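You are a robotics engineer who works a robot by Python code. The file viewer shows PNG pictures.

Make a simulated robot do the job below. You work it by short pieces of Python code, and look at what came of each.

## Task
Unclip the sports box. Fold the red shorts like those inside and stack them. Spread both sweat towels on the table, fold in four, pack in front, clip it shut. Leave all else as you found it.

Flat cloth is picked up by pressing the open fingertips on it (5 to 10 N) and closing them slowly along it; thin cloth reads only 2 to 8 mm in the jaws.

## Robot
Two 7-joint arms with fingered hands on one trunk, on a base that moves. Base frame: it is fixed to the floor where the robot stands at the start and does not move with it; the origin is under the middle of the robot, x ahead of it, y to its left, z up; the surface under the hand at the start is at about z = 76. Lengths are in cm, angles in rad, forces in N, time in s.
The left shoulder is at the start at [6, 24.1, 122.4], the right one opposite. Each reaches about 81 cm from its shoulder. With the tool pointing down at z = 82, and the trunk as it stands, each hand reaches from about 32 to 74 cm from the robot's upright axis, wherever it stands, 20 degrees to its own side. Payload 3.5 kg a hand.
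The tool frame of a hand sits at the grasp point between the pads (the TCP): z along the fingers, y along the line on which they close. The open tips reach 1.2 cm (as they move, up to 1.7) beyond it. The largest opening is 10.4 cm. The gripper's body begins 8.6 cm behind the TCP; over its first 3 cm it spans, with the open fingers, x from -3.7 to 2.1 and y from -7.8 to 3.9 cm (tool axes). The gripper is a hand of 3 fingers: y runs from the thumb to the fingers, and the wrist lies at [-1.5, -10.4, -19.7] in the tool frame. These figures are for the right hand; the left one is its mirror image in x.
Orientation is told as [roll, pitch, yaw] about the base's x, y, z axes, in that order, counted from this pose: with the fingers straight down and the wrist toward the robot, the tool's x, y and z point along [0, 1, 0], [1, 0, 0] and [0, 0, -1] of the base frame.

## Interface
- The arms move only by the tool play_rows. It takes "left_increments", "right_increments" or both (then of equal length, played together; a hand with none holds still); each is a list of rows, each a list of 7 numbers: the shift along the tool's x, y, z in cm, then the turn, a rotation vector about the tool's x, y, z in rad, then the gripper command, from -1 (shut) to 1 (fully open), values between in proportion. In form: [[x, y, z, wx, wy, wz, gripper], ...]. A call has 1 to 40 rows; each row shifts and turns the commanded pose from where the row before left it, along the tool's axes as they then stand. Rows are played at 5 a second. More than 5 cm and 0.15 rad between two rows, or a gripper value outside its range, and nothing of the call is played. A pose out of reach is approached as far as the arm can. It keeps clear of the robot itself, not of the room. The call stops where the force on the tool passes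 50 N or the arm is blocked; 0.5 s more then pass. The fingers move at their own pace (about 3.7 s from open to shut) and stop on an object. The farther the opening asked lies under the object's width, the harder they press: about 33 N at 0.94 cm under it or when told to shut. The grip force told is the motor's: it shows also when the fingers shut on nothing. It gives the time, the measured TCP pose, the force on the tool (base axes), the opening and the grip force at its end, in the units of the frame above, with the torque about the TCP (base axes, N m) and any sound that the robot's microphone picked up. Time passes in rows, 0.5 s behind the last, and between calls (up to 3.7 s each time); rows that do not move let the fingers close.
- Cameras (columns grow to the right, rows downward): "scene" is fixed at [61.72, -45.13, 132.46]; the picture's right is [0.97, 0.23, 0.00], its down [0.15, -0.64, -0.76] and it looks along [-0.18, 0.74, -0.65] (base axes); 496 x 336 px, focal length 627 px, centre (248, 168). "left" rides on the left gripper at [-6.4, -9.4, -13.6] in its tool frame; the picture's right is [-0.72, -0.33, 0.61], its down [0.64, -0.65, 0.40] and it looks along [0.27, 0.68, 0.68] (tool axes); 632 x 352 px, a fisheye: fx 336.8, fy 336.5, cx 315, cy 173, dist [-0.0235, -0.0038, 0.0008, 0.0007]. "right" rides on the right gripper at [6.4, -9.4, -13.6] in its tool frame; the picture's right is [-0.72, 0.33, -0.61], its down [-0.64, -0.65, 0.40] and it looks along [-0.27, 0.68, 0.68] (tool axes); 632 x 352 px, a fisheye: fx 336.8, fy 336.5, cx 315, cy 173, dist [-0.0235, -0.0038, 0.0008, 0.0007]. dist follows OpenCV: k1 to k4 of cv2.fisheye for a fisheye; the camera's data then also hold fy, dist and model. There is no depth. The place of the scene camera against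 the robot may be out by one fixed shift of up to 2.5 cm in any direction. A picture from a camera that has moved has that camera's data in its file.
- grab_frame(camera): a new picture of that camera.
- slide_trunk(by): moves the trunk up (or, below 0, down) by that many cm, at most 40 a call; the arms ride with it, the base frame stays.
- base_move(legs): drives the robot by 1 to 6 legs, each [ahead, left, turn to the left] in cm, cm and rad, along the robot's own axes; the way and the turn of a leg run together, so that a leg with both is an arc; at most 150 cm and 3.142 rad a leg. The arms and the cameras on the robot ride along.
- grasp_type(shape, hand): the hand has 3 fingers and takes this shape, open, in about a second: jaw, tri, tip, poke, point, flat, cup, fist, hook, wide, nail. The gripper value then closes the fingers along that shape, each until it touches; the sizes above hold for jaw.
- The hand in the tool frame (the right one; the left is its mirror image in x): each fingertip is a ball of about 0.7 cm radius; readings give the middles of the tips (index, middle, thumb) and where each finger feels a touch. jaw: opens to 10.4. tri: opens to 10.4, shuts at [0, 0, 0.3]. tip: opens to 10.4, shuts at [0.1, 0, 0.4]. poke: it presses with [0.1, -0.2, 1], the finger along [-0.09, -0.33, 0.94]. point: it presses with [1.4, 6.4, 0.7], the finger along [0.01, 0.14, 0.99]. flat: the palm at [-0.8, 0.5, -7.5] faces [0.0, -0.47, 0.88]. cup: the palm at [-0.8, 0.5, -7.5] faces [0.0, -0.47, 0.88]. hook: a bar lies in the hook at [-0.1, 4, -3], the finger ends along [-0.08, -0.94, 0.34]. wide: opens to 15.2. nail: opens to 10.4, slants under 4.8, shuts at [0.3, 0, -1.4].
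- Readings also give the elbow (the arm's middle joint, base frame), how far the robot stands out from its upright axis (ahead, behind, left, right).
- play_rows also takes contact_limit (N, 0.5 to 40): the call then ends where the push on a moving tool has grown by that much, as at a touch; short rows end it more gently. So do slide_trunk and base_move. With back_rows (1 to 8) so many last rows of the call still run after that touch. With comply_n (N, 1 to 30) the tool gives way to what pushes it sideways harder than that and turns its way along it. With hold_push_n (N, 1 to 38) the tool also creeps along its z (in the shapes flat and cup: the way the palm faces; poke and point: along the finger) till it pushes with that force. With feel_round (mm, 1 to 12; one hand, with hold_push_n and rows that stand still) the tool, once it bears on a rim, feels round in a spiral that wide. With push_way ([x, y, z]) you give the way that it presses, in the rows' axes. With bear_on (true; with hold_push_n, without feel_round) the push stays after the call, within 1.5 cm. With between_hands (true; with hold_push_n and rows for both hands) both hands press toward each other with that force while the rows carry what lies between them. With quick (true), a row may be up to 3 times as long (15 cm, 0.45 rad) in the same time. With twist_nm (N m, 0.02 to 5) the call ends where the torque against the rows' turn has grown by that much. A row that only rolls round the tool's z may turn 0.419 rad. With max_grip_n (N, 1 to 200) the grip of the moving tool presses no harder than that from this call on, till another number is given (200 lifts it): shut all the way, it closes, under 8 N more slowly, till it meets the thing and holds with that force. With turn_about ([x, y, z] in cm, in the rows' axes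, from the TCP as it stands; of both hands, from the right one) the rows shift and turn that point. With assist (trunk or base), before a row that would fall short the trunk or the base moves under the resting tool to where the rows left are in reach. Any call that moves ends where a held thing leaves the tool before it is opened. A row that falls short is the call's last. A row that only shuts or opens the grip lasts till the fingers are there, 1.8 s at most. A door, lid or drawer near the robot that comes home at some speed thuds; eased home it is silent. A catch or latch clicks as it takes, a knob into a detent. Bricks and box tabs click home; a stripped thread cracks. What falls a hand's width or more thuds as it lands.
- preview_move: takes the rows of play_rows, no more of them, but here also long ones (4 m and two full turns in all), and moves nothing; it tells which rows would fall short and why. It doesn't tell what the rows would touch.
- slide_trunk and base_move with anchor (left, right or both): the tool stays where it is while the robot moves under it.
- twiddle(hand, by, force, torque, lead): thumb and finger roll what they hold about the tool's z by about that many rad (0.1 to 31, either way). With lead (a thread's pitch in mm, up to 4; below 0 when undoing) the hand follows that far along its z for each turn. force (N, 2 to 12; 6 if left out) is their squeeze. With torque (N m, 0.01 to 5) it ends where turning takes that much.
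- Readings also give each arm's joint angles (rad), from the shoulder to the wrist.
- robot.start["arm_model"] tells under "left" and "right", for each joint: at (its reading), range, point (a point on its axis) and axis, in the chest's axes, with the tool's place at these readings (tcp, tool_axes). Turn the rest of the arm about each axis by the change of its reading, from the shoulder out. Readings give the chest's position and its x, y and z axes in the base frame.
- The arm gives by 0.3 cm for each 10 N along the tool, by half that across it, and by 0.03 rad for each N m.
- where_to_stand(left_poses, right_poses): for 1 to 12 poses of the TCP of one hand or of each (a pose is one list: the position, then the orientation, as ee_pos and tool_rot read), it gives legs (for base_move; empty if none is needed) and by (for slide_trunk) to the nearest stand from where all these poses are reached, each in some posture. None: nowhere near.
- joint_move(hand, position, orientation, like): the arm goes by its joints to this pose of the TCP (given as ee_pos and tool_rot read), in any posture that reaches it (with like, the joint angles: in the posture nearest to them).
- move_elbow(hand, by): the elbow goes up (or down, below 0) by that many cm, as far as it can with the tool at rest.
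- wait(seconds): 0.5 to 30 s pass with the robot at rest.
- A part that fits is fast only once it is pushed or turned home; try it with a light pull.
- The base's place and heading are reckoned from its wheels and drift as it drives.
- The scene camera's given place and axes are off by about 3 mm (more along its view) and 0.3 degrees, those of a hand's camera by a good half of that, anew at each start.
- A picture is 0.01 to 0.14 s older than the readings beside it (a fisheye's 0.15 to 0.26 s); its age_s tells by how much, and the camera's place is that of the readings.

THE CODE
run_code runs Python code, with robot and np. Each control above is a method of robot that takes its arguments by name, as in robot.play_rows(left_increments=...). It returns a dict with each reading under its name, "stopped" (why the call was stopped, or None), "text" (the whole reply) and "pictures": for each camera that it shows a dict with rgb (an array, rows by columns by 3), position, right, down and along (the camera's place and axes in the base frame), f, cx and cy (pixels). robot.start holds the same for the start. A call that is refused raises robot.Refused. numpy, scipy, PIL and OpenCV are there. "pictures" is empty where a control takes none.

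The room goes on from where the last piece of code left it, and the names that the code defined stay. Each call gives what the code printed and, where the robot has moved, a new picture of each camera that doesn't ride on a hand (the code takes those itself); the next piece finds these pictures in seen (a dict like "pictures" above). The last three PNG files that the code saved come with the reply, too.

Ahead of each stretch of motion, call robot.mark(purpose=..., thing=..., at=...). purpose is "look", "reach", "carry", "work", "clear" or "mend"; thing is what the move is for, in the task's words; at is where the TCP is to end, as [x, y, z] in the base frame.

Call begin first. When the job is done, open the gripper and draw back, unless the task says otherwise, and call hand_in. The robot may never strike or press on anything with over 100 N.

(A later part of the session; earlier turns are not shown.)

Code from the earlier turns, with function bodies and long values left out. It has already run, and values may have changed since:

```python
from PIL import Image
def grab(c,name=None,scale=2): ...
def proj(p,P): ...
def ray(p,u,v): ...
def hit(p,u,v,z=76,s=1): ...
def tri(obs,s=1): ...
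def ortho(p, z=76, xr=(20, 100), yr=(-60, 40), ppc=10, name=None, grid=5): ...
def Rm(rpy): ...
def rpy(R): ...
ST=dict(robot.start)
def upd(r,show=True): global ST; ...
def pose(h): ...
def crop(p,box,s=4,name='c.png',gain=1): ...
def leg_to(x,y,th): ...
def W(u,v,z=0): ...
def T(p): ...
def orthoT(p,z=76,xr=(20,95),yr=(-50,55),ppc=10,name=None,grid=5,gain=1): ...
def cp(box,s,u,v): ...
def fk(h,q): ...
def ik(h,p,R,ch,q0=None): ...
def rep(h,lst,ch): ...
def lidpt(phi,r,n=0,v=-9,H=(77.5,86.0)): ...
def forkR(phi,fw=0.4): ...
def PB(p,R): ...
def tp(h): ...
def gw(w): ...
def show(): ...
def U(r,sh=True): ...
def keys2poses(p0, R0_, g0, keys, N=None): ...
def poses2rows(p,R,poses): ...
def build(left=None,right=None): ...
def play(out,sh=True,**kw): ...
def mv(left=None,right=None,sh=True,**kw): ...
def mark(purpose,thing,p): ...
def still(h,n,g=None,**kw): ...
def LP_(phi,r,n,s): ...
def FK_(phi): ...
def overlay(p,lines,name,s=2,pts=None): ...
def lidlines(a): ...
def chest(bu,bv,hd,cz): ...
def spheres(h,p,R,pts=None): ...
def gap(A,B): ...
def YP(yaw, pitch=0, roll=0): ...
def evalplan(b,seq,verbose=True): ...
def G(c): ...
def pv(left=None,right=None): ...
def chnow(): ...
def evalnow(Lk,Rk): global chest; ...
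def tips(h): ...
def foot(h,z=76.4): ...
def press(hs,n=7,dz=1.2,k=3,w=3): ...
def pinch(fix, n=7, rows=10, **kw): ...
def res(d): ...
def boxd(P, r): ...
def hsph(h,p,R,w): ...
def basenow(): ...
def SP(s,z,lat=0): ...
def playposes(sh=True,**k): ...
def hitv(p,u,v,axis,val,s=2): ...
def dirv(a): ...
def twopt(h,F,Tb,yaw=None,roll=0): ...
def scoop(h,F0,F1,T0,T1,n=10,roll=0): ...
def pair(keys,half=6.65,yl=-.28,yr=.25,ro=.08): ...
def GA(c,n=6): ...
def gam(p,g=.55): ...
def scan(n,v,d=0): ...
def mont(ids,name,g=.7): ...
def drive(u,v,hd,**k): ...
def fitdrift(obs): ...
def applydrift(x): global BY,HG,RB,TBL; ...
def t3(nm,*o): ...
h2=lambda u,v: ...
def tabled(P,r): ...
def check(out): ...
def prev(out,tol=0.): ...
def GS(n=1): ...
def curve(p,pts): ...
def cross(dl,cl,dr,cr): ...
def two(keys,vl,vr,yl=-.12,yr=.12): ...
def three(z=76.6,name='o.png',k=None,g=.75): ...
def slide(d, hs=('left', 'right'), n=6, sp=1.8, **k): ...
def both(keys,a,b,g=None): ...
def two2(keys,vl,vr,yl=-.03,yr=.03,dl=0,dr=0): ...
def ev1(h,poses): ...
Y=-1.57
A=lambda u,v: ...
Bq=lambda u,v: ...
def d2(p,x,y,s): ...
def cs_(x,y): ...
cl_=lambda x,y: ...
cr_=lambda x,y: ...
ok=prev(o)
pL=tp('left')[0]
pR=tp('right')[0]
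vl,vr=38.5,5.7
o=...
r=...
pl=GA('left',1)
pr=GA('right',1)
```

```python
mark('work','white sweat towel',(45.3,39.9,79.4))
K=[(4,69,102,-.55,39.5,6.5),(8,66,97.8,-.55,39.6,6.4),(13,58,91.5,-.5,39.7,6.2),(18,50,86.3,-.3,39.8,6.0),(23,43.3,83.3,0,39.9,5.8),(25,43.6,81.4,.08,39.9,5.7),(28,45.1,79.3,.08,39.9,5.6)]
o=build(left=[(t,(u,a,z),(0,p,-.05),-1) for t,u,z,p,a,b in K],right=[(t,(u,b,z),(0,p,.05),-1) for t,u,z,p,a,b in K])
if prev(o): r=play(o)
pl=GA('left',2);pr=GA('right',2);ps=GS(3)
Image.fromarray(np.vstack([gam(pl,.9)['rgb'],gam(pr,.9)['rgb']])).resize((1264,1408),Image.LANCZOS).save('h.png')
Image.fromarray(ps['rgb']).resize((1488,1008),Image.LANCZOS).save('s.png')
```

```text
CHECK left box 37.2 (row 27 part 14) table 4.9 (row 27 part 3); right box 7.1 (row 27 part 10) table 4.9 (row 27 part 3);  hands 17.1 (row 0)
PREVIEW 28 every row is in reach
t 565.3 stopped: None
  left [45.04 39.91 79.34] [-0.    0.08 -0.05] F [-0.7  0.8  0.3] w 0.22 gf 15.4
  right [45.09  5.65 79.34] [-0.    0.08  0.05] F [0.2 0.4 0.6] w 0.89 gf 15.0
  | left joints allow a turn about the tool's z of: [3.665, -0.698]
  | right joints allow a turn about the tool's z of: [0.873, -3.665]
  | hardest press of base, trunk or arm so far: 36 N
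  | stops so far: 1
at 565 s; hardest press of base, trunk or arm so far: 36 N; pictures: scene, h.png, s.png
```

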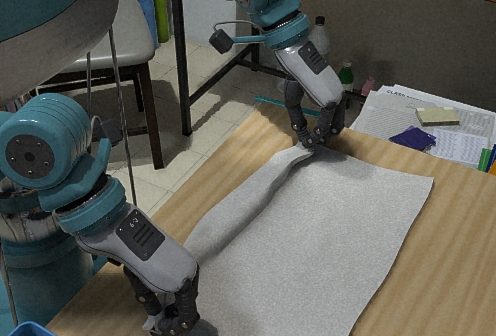

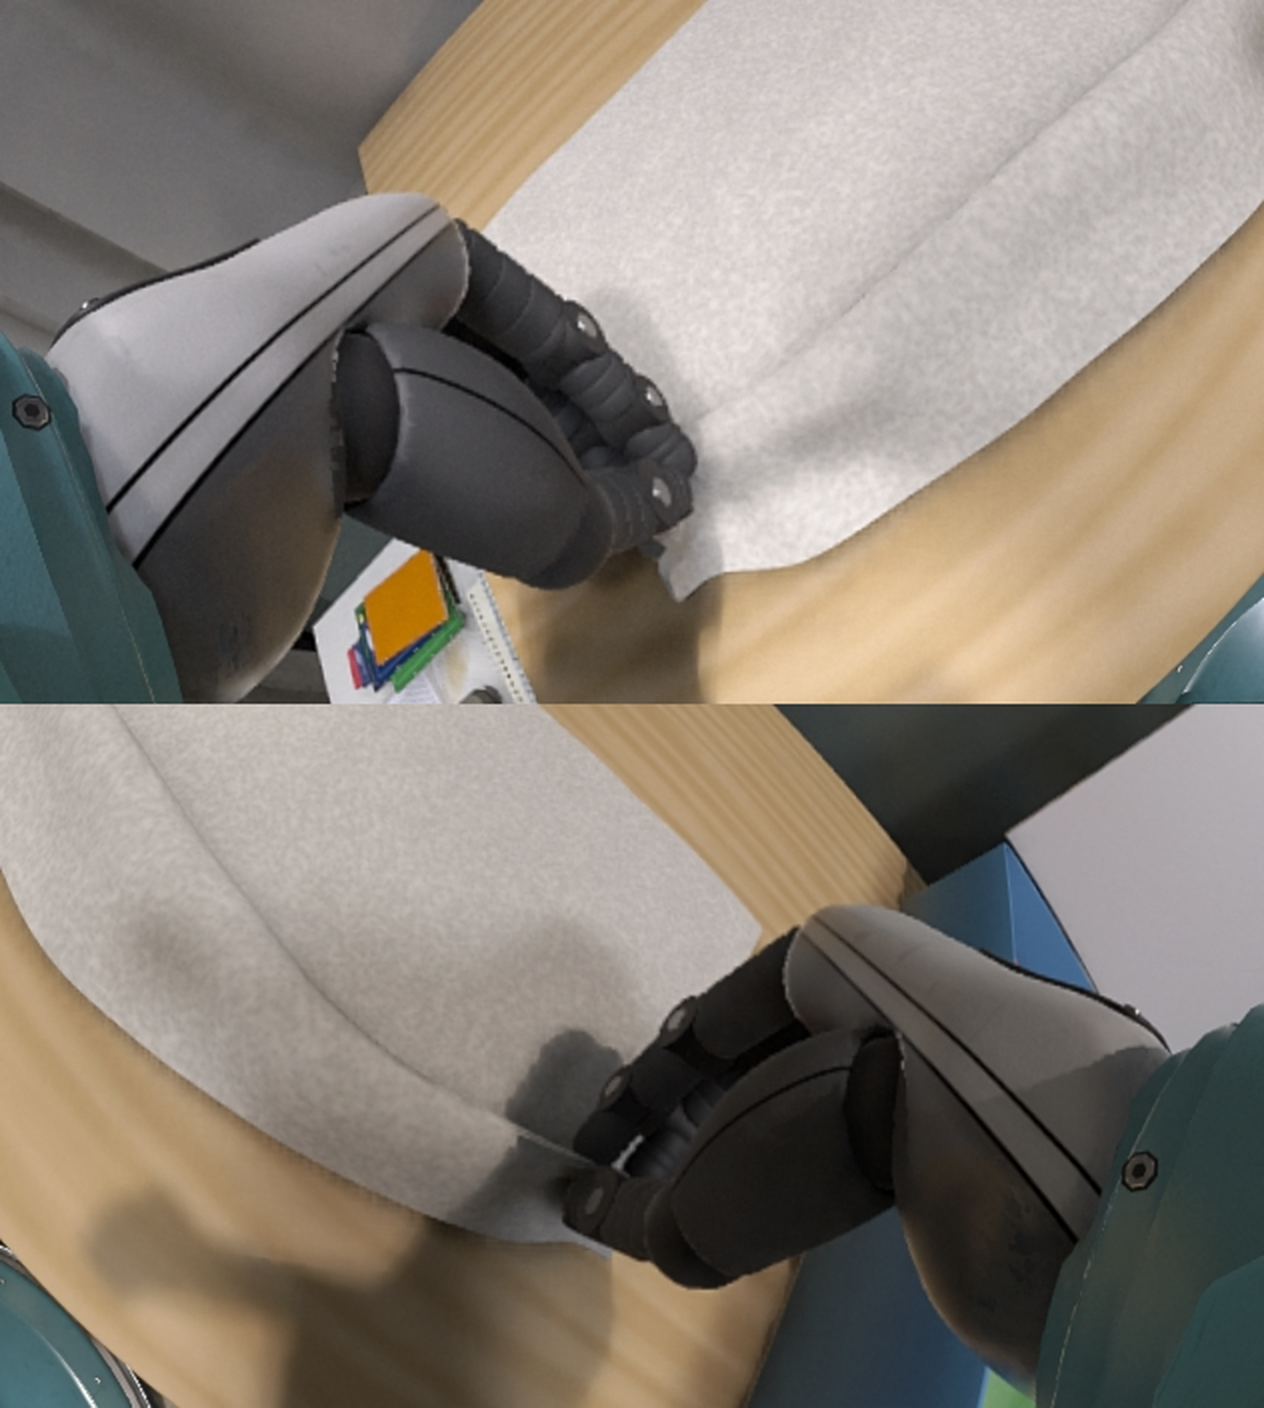

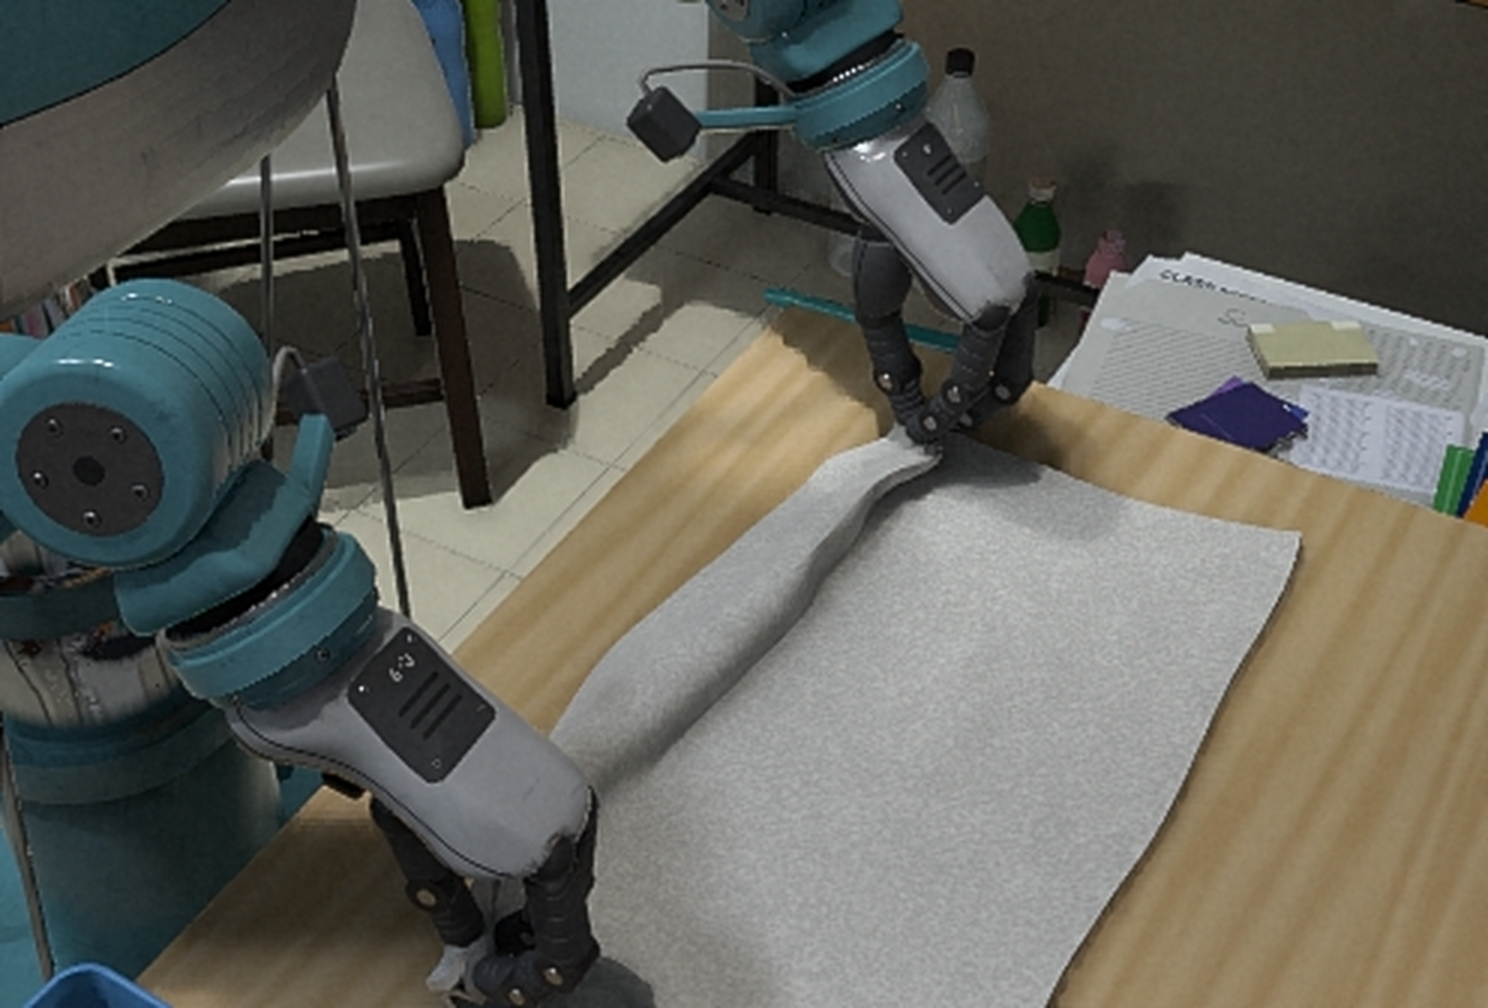

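```python
K=[(3,43.6,78.2,.04,-1),(4,43.2,77.75,0,gw(1.2)),(8,41.6,77.6,0,gw(3.5)),(10,41.4,80,0,gw(3.5)),(16,48,90,-.1,gw(3.5))]
o=build(left=[(t,(u,39.9,z),(0,p,-.05),g) for t,u,z,p,g in K],right=[(t,(u,5.6,z),(0,p,.05),g) for t,u,z,p,g in K])
if prev(o): r=play(o)
pl=GA('left',3);pr=GA('right',3);ps=GS(4)
three(76.5,'o.png',k=dict(xr=(33,75),yr=(-5,48),ppc=13),g=1.1)
Image.fromarray(ps['rgb']).resize((1488,1008),Image.LANCZOS).save('s.png')
```

```text
CHECK left box 37.1 (row 2 part 14) table 3.2 (row 7 part 5); right box 6.5 (row 5 part 10) table 3.2 (row 7 part 5);  hands 17.8 (row 0)
PREVIEW 16 every row is in reach
t 569.0 stopped: None
  left [48.1  39.89 89.98] [ 0.   -0.1  -0.05] F [-0.5 -0.8  0.7] w 3.48 gf 0.1
  right [48.04  5.54 89.98] [ 0.   -0.09  0.05] F [-0.2  0.4 -0.7] w 3.59 gf 0.0
  | left joints allow a turn about the tool's z of: [4.189, -0.873]
  | right joints allow a turn about the tool's z of: [0.873, -4.189]
  | hardest press of base, trunk or arm so far: 36 N
  | stops so far: 1
at 569 s; hardest press of base, trunk or arm so far: 36 N; pictures: scene, o.png, s.png
```

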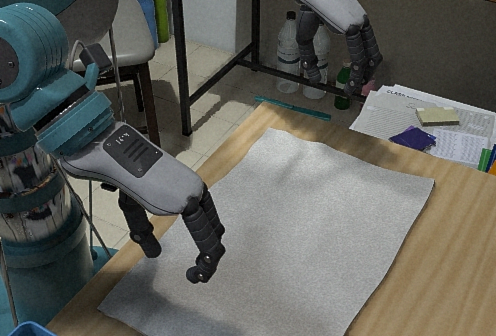

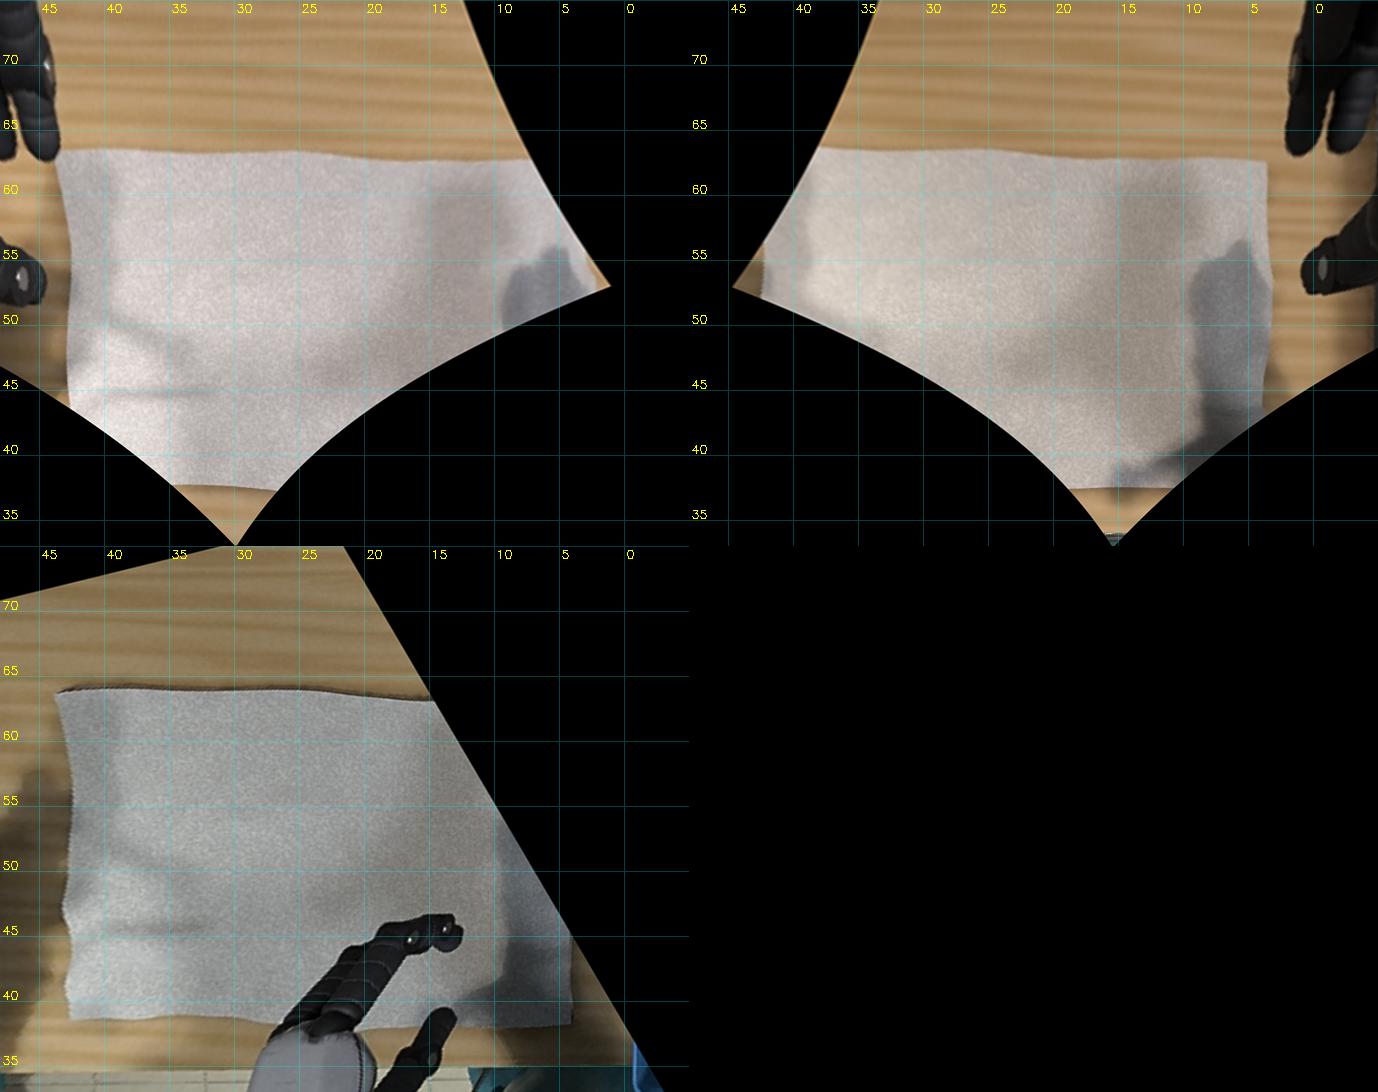

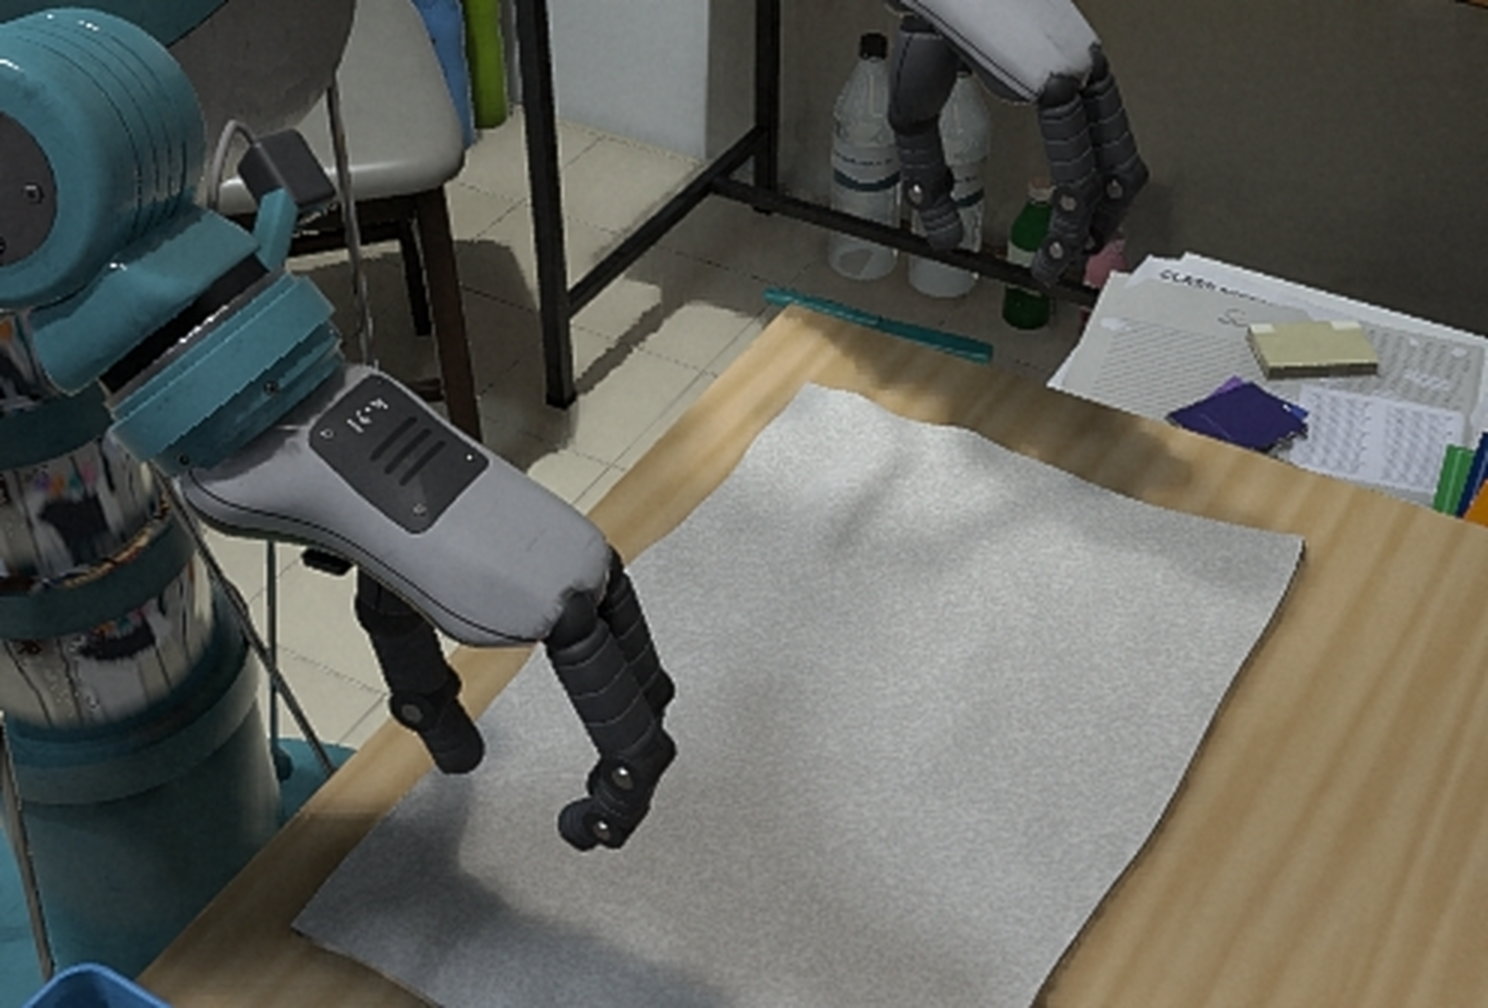

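```python
r=U(robot.wait(seconds=2),False)
mark('reach','white sweat towel',(60.4,40.9,78.2))
o=build(left=[(5,(58,40.7,83),(0,0,-.03),gw(3.5)),(8,(60.4,40.9,78.2),(0,0,-.03),gw(3.5))],right=[(5,(57.3,5.7,83),(0,0,.03),gw(3.5)),(8,(59.7,5.7,78.2),(0,0,.03),gw(3.5))])
if prev(o):
    r=play(o)
    r=press(['left','right'],6,dz=.7)
print(tips('left').round(1),tips('right').round(1))
pl=GA('left',3);pr=GA('right',3)
Image.fromarray(np.vstack([gam(pl,1)['rgb'],gam(pr,1)['rgb']])).resize((1264,1408),Image.LANCZOS).save('h.png')
```

```text
| left_mean force: [-0.61, -0.33, 0.58]
  | right_mean force: [0.24, -0.11, -0.11]
  | hardest press of base, trunk or arm so far: 36 N
  | stops so far: 1
CHECK left box 37.6 (row 7 part 14) table 3.9 (row 7 part 5); right box 6.9 (row 7 part 10) table 3.9 (row 7 part 5);  hands 18.1 (row 0)
PREVIEW 8 every row is in reach
t 573.2 stopped: None
  left [60.34 40.8  78.23] [-0.    0.   -0.03] F [ 0.9 -0.2  0. ] w 3.48 gf 0.1
  right [59.69  5.7  78.18] [ 0.   -0.    0.03] F [0.4 0.  0.4] w 3.59 gf 0.1
  | left joints allow a turn about the tool's z of: [1.222, -1.396]
  | right joints allow a turn about the tool's z of: [1.396, -1.396]
  | hardest press of base, trunk or arm so far: 36 N
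  | stops so far: 1
t 574.8 stopped: None
  left [60.4  40.85 77.46] [ 0.   -0.   -0.03] F [-1.7 -0.3  6. ] w 3.51 gf 0.0
  right [59.74  5.72 77.43] [ 0.   -0.    0.03] F [-0.9 -0.5  6. ] w 3.63 gf 0.0
  | left_mean force: [-1.52, 0.69, 7.26]
  | right_mean force: [-0.78, -0.34, 7.64]
  | left joints allow a turn about the tool's z of: [1.222, -1.396]
  | right joints allow a turn about the tool's z of: [1.396, -1.396]
  | hardest press of base, trunk or arm so far: 36 N
  | stops so far: 1
[[62.9 40.2 77. ]
 [62.8 41.8 77.1]
 [57.8 41.  77.1]] [[62.1  6.4 77.1]
 [62.3  4.7 77.1]
 [57.1  5.7 77.1]]
at 575 s; hardest press of base, trunk or arm so far: 36 N; pictures: scene, h.png
```

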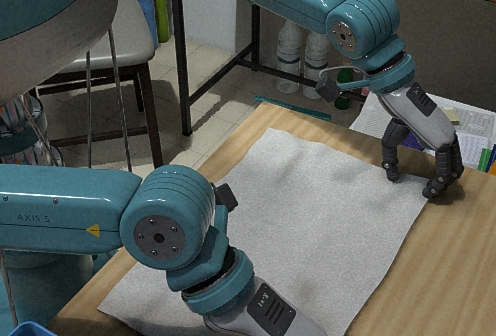

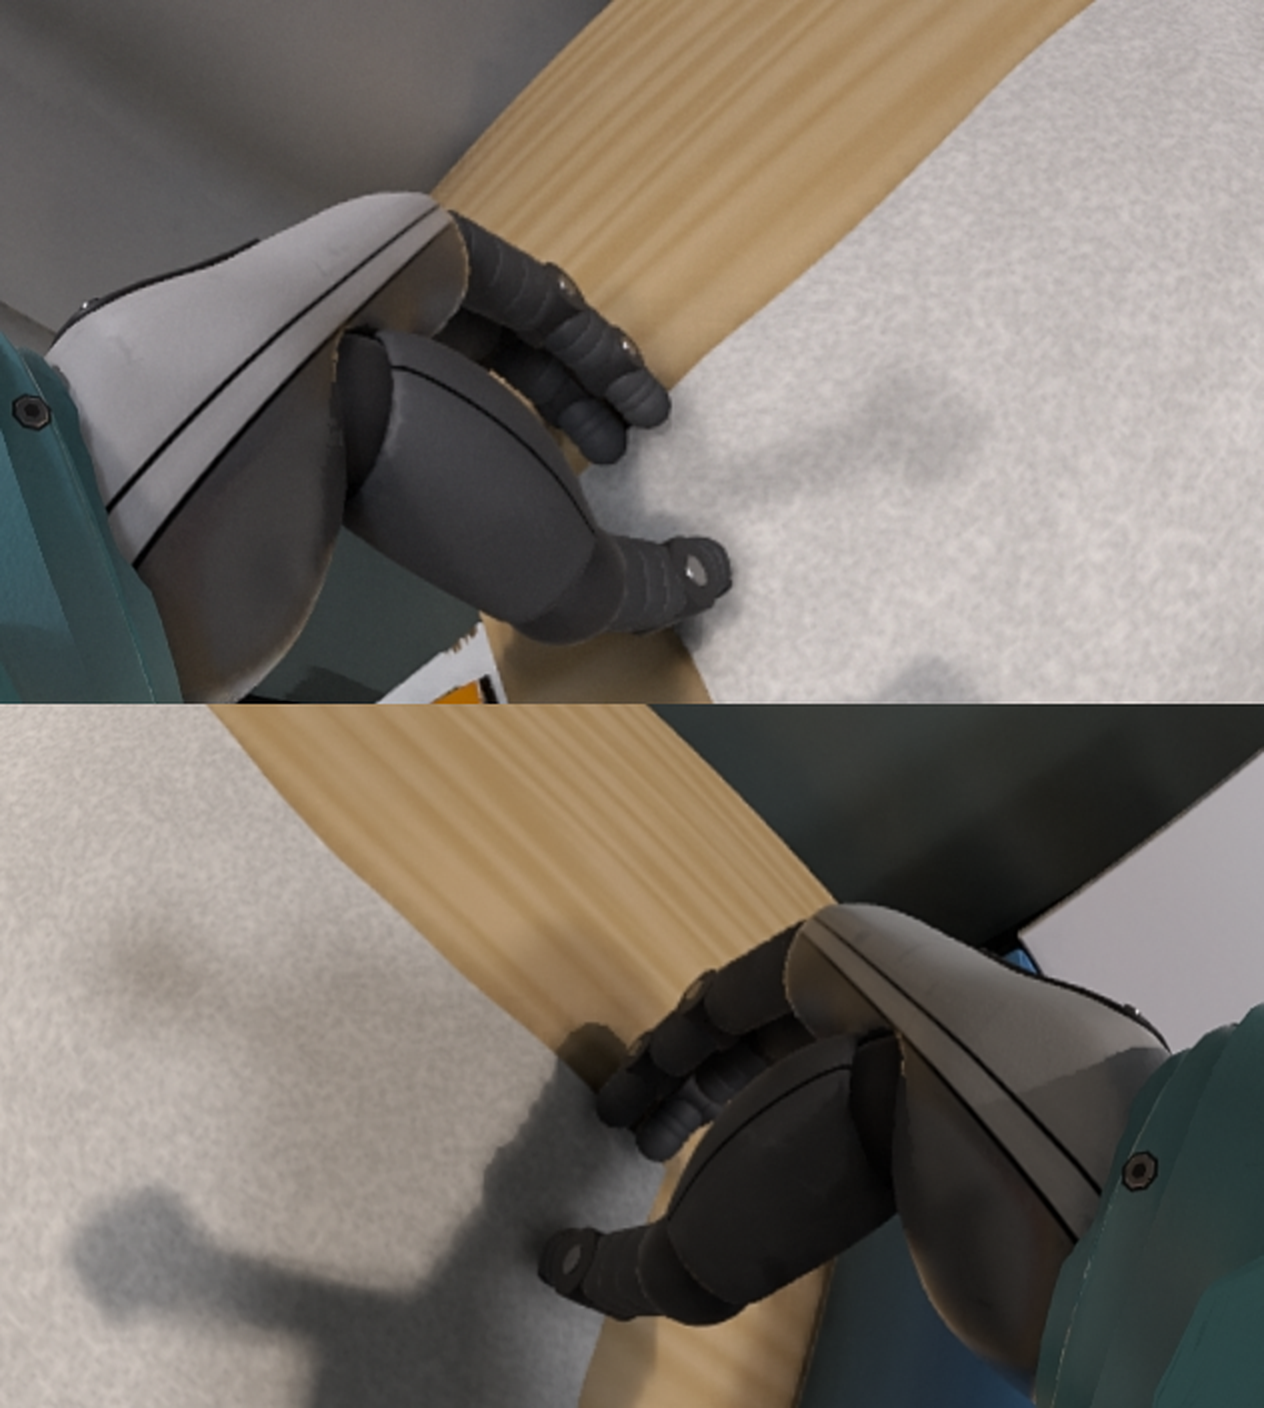

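```python
r=pinch({'left':-1,'right':-1},6,rows=7,max_grip_n=15)
print(tips('left').round(1),tips('right').round(1))
mark('work','white sweat towel',(41.9,40.6,78.9))
aL=tp('left')[0];aR=tp('right')[0]
eL=np.array([41.9,40.6,78.9]);eR=np.array([41.6,5.9,78.9])
K=[(3,.08,81,-.15),(6,.28,84.2,-.35),(9,.52,85,-.55),(12,.78,83,-.72),(15,.97,80.2,-.8),(17,1,78.9,-.8)]
def kk(a,e,y): return [(t,(a[0]+(e[0]-a[0])*f,a[1]+(e[1]-a[1])*f,z),(0,p,y),-1) for t,f,z,p in K]
o=build(left=kk(aL,eL,-.03),right=kk(aR,eR,.03))
if prev(o) and min(ST['left_gripper_width'],ST['right_gripper_width'])>.4: r=play(o)
pl=GA('left',3);pr=GA('right',3);ps=GS(3)
Image.fromarray(np.vstack([gam(pl,1)['rgb'],gam(pr,1)['rgb']])).resize((1264,1408),Image.LANCZOS).save('h.png')
Image.fromarray(ps['rgb']).resize((1488,1008),Image.LANCZOS).save('s.png')
```

```text
t 577.2 stopped: None
  left [59.06 40.91 77.37] [-0.   -0.01 -0.03] F [2.3 0.1 7. ] w 1.22 gf 14.8
  right [58.36  5.73 77.28] [ 0.   -0.01  0.03] F [2.5 0.5 6.4] w 1.26 gf 15.5
  | left_mean force: [1.82, -0.93, 6.6]
  | right_mean force: [2.66, -0.12, 6.42]
  | left joints allow a turn about the tool's z of: [1.396, -1.571]
  | right joints allow a turn about the tool's z of: [1.571, -1.396]
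  | hardest press of base, trunk or arm so far: 36 N
  | stops so far: 1
[[60.2 40.4 76.9]
 [60.2 41.9 77. ]
 [58.6 40.7 77.3]] [[59.4  6.3 77.1]
 [59.4  4.7 77.1]
 [57.7  5.9 77.3]]
CHECK left box 37.7 (row 0 part 14) table 2.2 (row 16 part 5); right box 6.9 (row 0 part 10) table 2.2 (row 16 part 5);  hands 18.4 (row 16)
PREVIEW 17 every row is in reach
t 581.5 stopped: None
  left [41.66 40.56 78.59] [ 0.   -0.79 -0.03] F [-0.2 -0.3  1.3] w 1.11 gf 15.3
  right [41.43  5.94 78.65] [-0.   -0.79  0.03] F [ 1.7 -0.5 -1.6] w 0.78 gf 15.0
  | left joints allow a turn about the tool's z of: [5.236, -0.873]
  | right joints allow a turn about the tool's z of: [0.524, -5.061]
  | hardest press of base, trunk or arm so far: 36 N
  | stops so far: 1
at 582 s; hardest press of base, trunk or arm so far: 36 N; pictures: scene, h.png, s.png
```

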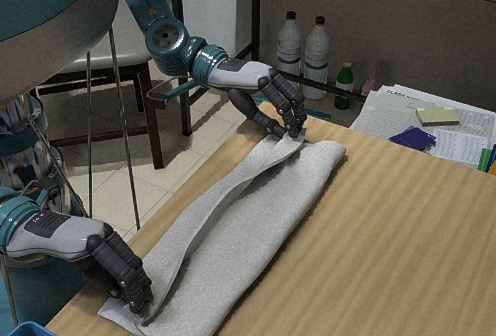

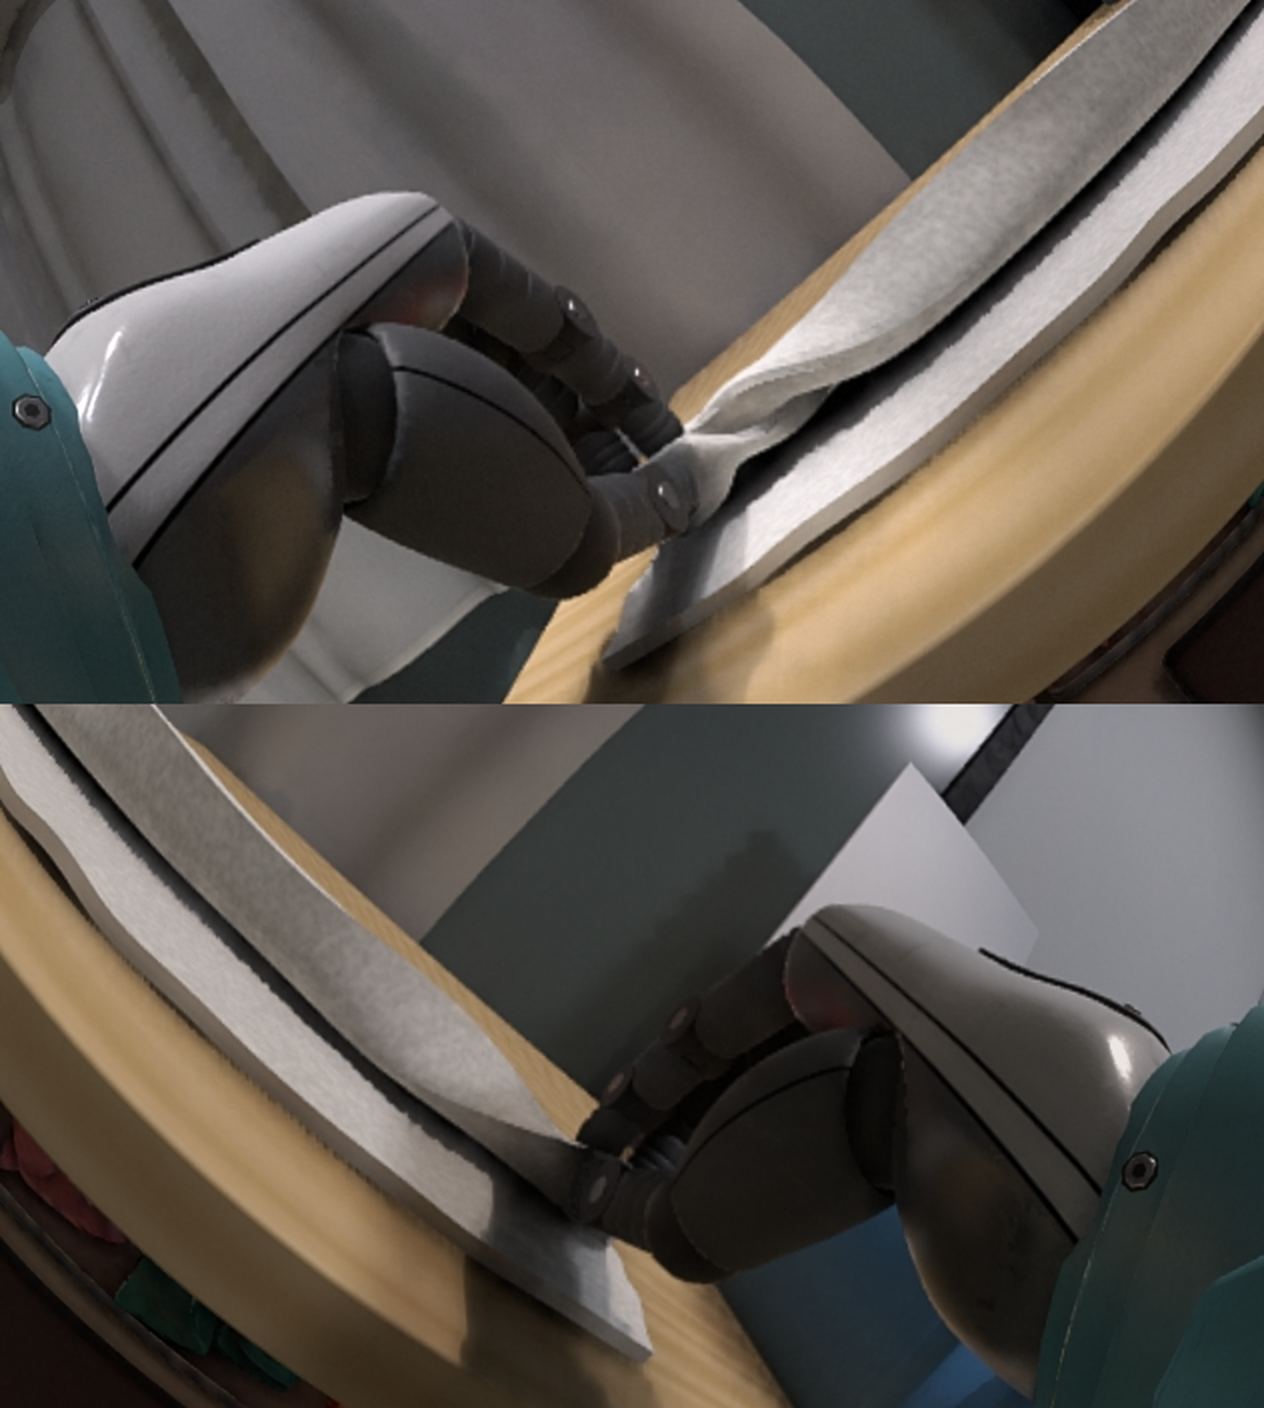

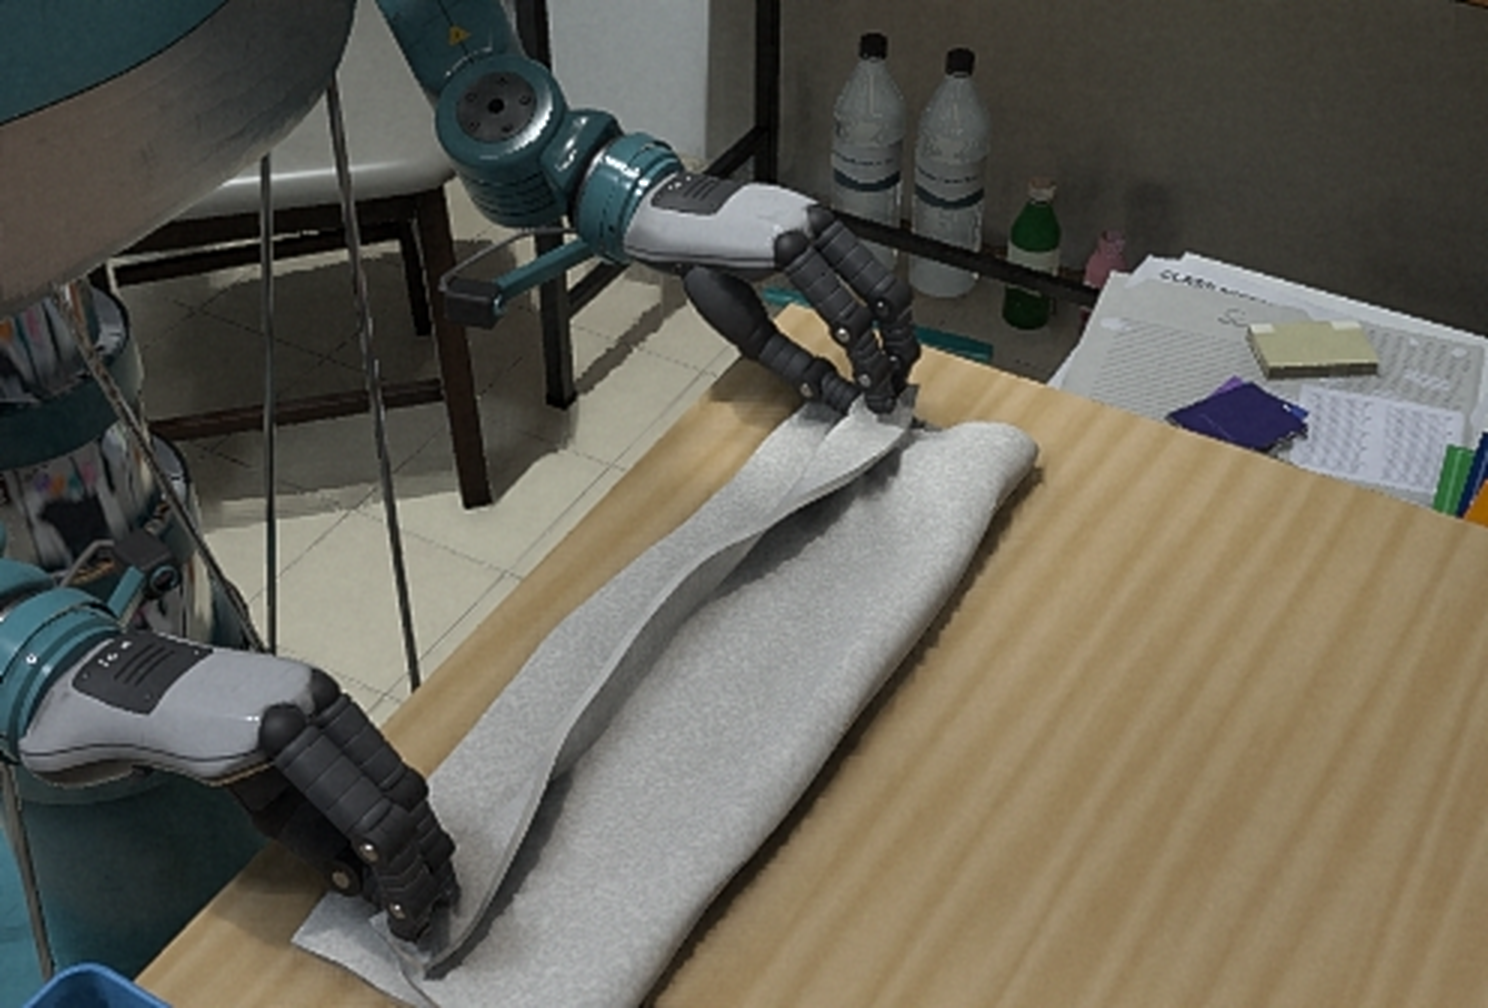

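```python
k=dict(xr=(33,58),yr=(-2,48),ppc=24)
Image.fromarray(np.vstack([orthoT(gam(ps,1),77.0,**k)])).save('o.png')
```

```text
at 582 s; hardest press of base, trunk or arm so far: 36 N; pictures: o.png
```

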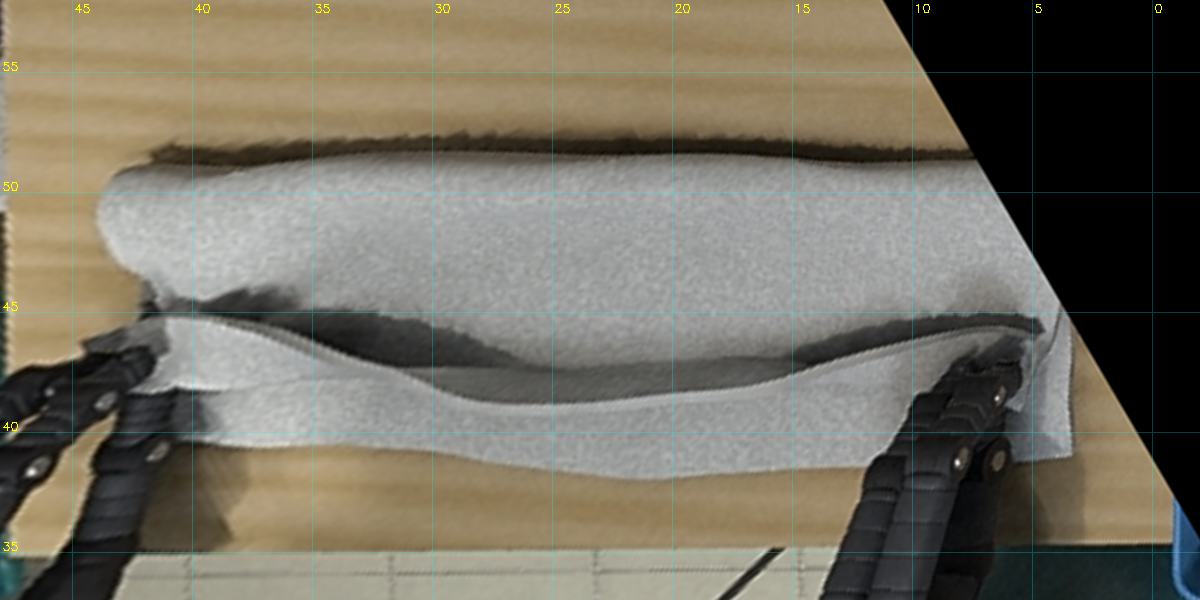

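```python
mark('clear','white sweat towel',(38,40.6,88))
K=[(3,-.6,79.3,-.8,gw(1.8)),(6,-2.2,80.3,-.75,gw(3)),(9,-4.5,83,-.55,gw(3.5)),(13,-3.5,89,-.2,gw(4))]
o=build(left=[(t,(41.9+d,40.6,z),(0,p,-.03),g) for t,d,z,p,g in K],right=[(t,(41.6+d,5.9,z),(0,p,.03),g) for t,d,z,p,g in K])
if prev(o): r=play(o)
pl=GA('left',3);pr=GA('right',3);ps=GS(4)
three(77,'o.png',k=dict(xr=(32,60),yr=(-2,48),ppc=14),g=1.1)
Image.fromarray(ps['rgb']).resize((1488,1008),Image.LANCZOS).save('s.png')
```

```text
CHECK left box 39.3 (row 0 part 14) table 1.9 (row 0 part 5); right box 7.3 (row 0 part 9) table 2.0 (row 0 part 5);  hands 18.1 (row 12)
PREVIEW 13 every row is in reach
t 584.8 stopped: None
  left [38.3  40.64 89.04] [-0.   -0.2  -0.03] F [-0.  -0.3  0.5] w 4.0 gf 0.0
  right [38.03  5.83 89.01] [ 0.   -0.2   0.03] F [ 0.6 -0.1 -0.2] w 4.03 gf 0.0
  | left joints allow a turn about the tool's z of: [5.411, -0.873]
  | right joints allow a turn about the tool's z of: [0.524, -5.411]
  | hardest press of base, trunk or arm so far: 36 N
  | stops so far: 1
at 585 s; hardest press of base, trunk or arm so far: 36 N; pictures: scene, o.png, s.png
```

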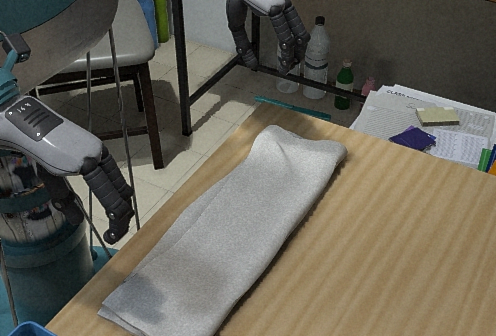

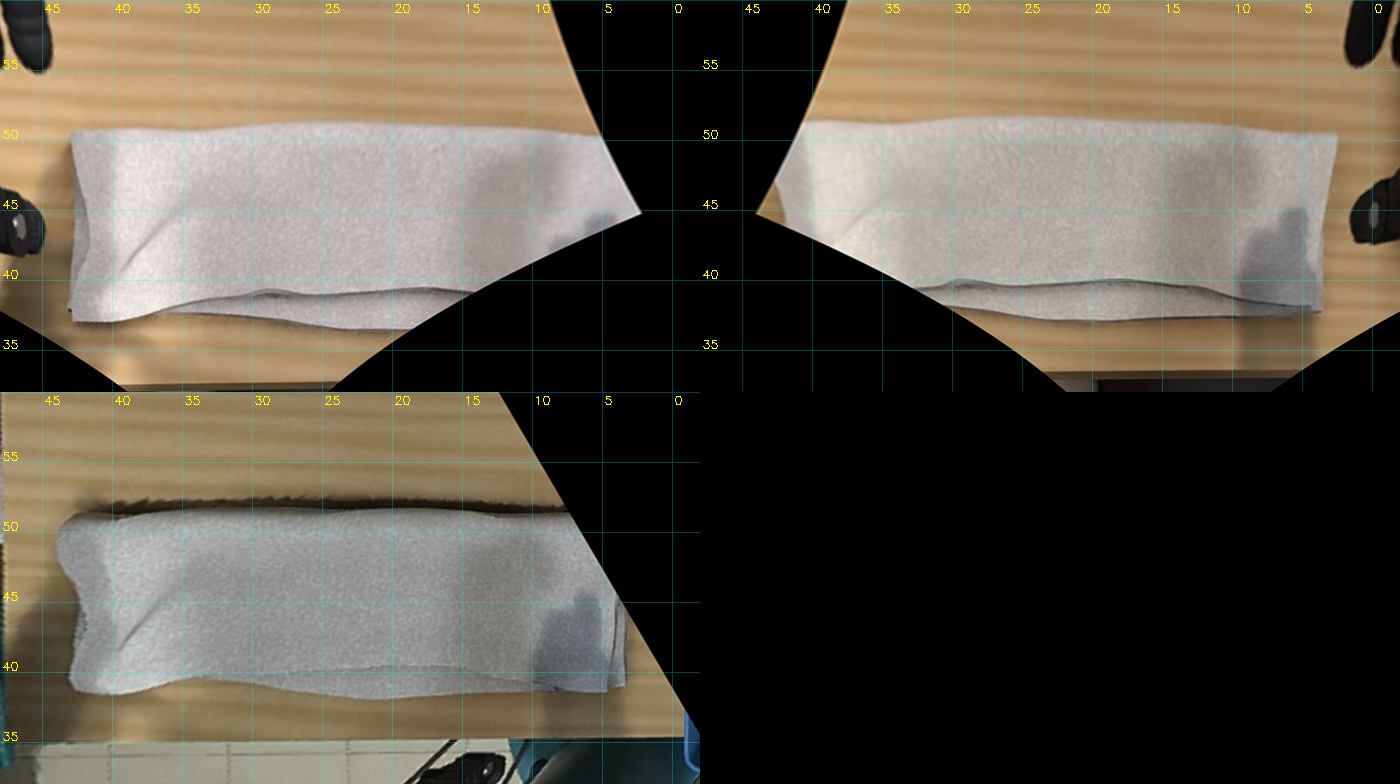

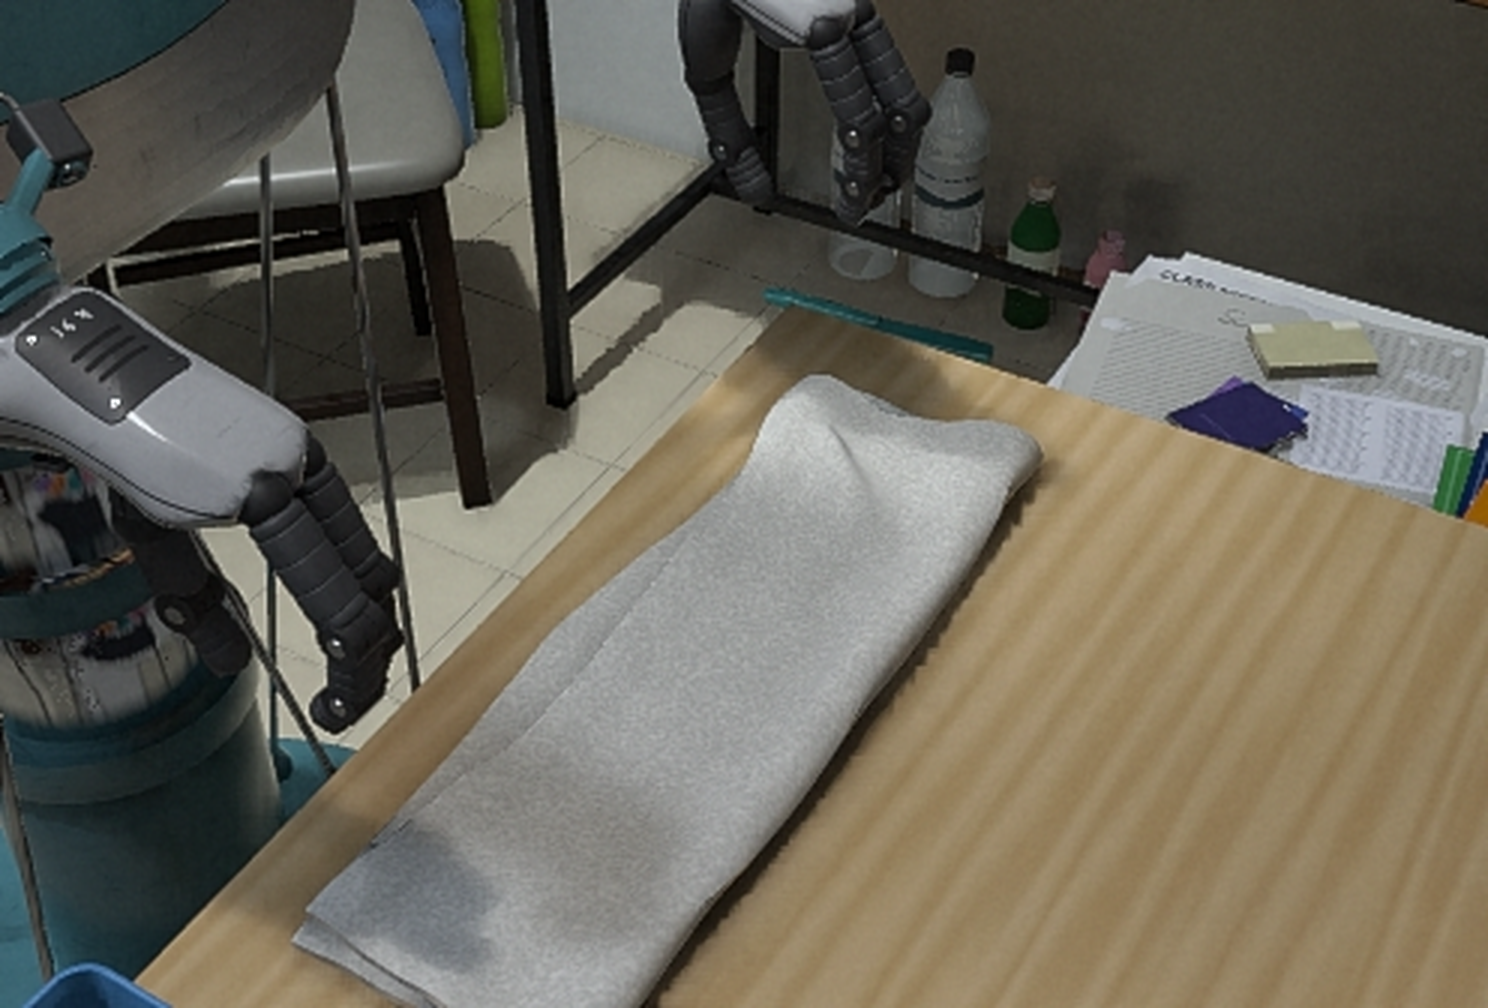

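```python
mark('reach','white sweat towel',(44,38.15,77.7))
o=build(left=[(12,(44,38.3,83),(0,0,Y),gw(4.5))],right=[(5,(44,3,96),(0,-.18,.3),None),(12,(55,-3.5,100),(0,-.15,.74),None)])
if prev(o):
    r=play(o)
    r=drive(3.2,10,0,anchor='left')
pl=GA('left',3);pr=GA('right',3);ps=GS(4)
three(77,'o.png',k=dict(xr=(32,60),yr=(-2,48),ppc=14),g=1.1)
```

```text
CHECK left box 38.3 (row 11 part 3) table 8.7 (row 11 part 5); right box 9.6 (row 0 part 1) table 15.6 (row 0 part 5);  hands 20.8 (row 0)
PREVIEW 12 every row is in reach
t 587.8 stopped: None
  left [44.08 38.25 82.99] [ 0.    0.   -1.57] F [ 0.3 -0.4 -0.3] w 4.48 gf 0.1
  right [ 55.09  -3.54 100.  ] [ 0.   -0.15  0.74] F [ 0.6  0.2 -0.5] w 4.03 gf 0.1
  | left joints allow a turn about the tool's z of: [2.618, -2.793]
  | right joints allow a turn about the tool's z of: [1.571, -2.793]
  | hardest press of base, trunk or arm so far: 36 N
  | stops so far: 1
t 591.0 stopped: None
  left [44.14 38.17 82.92] [-0.    0.   -1.57] F [-0.5 -0.5  0.7] w 4.48 gf 0.0
  right [ 55.03 -16.07  99.99] [ 0.   -0.15  0.74] F [ 0.9 -0.1  0.1] w 4.03 gf 0.1
  | hardest press of base, trunk or arm so far: 36 N
  | stops so far: 1
base [ 3.37 10.02  0.  ]
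at 591 s; hardest press of base, trunk or arm so far: 36 N; pictures: scene, o.png
```

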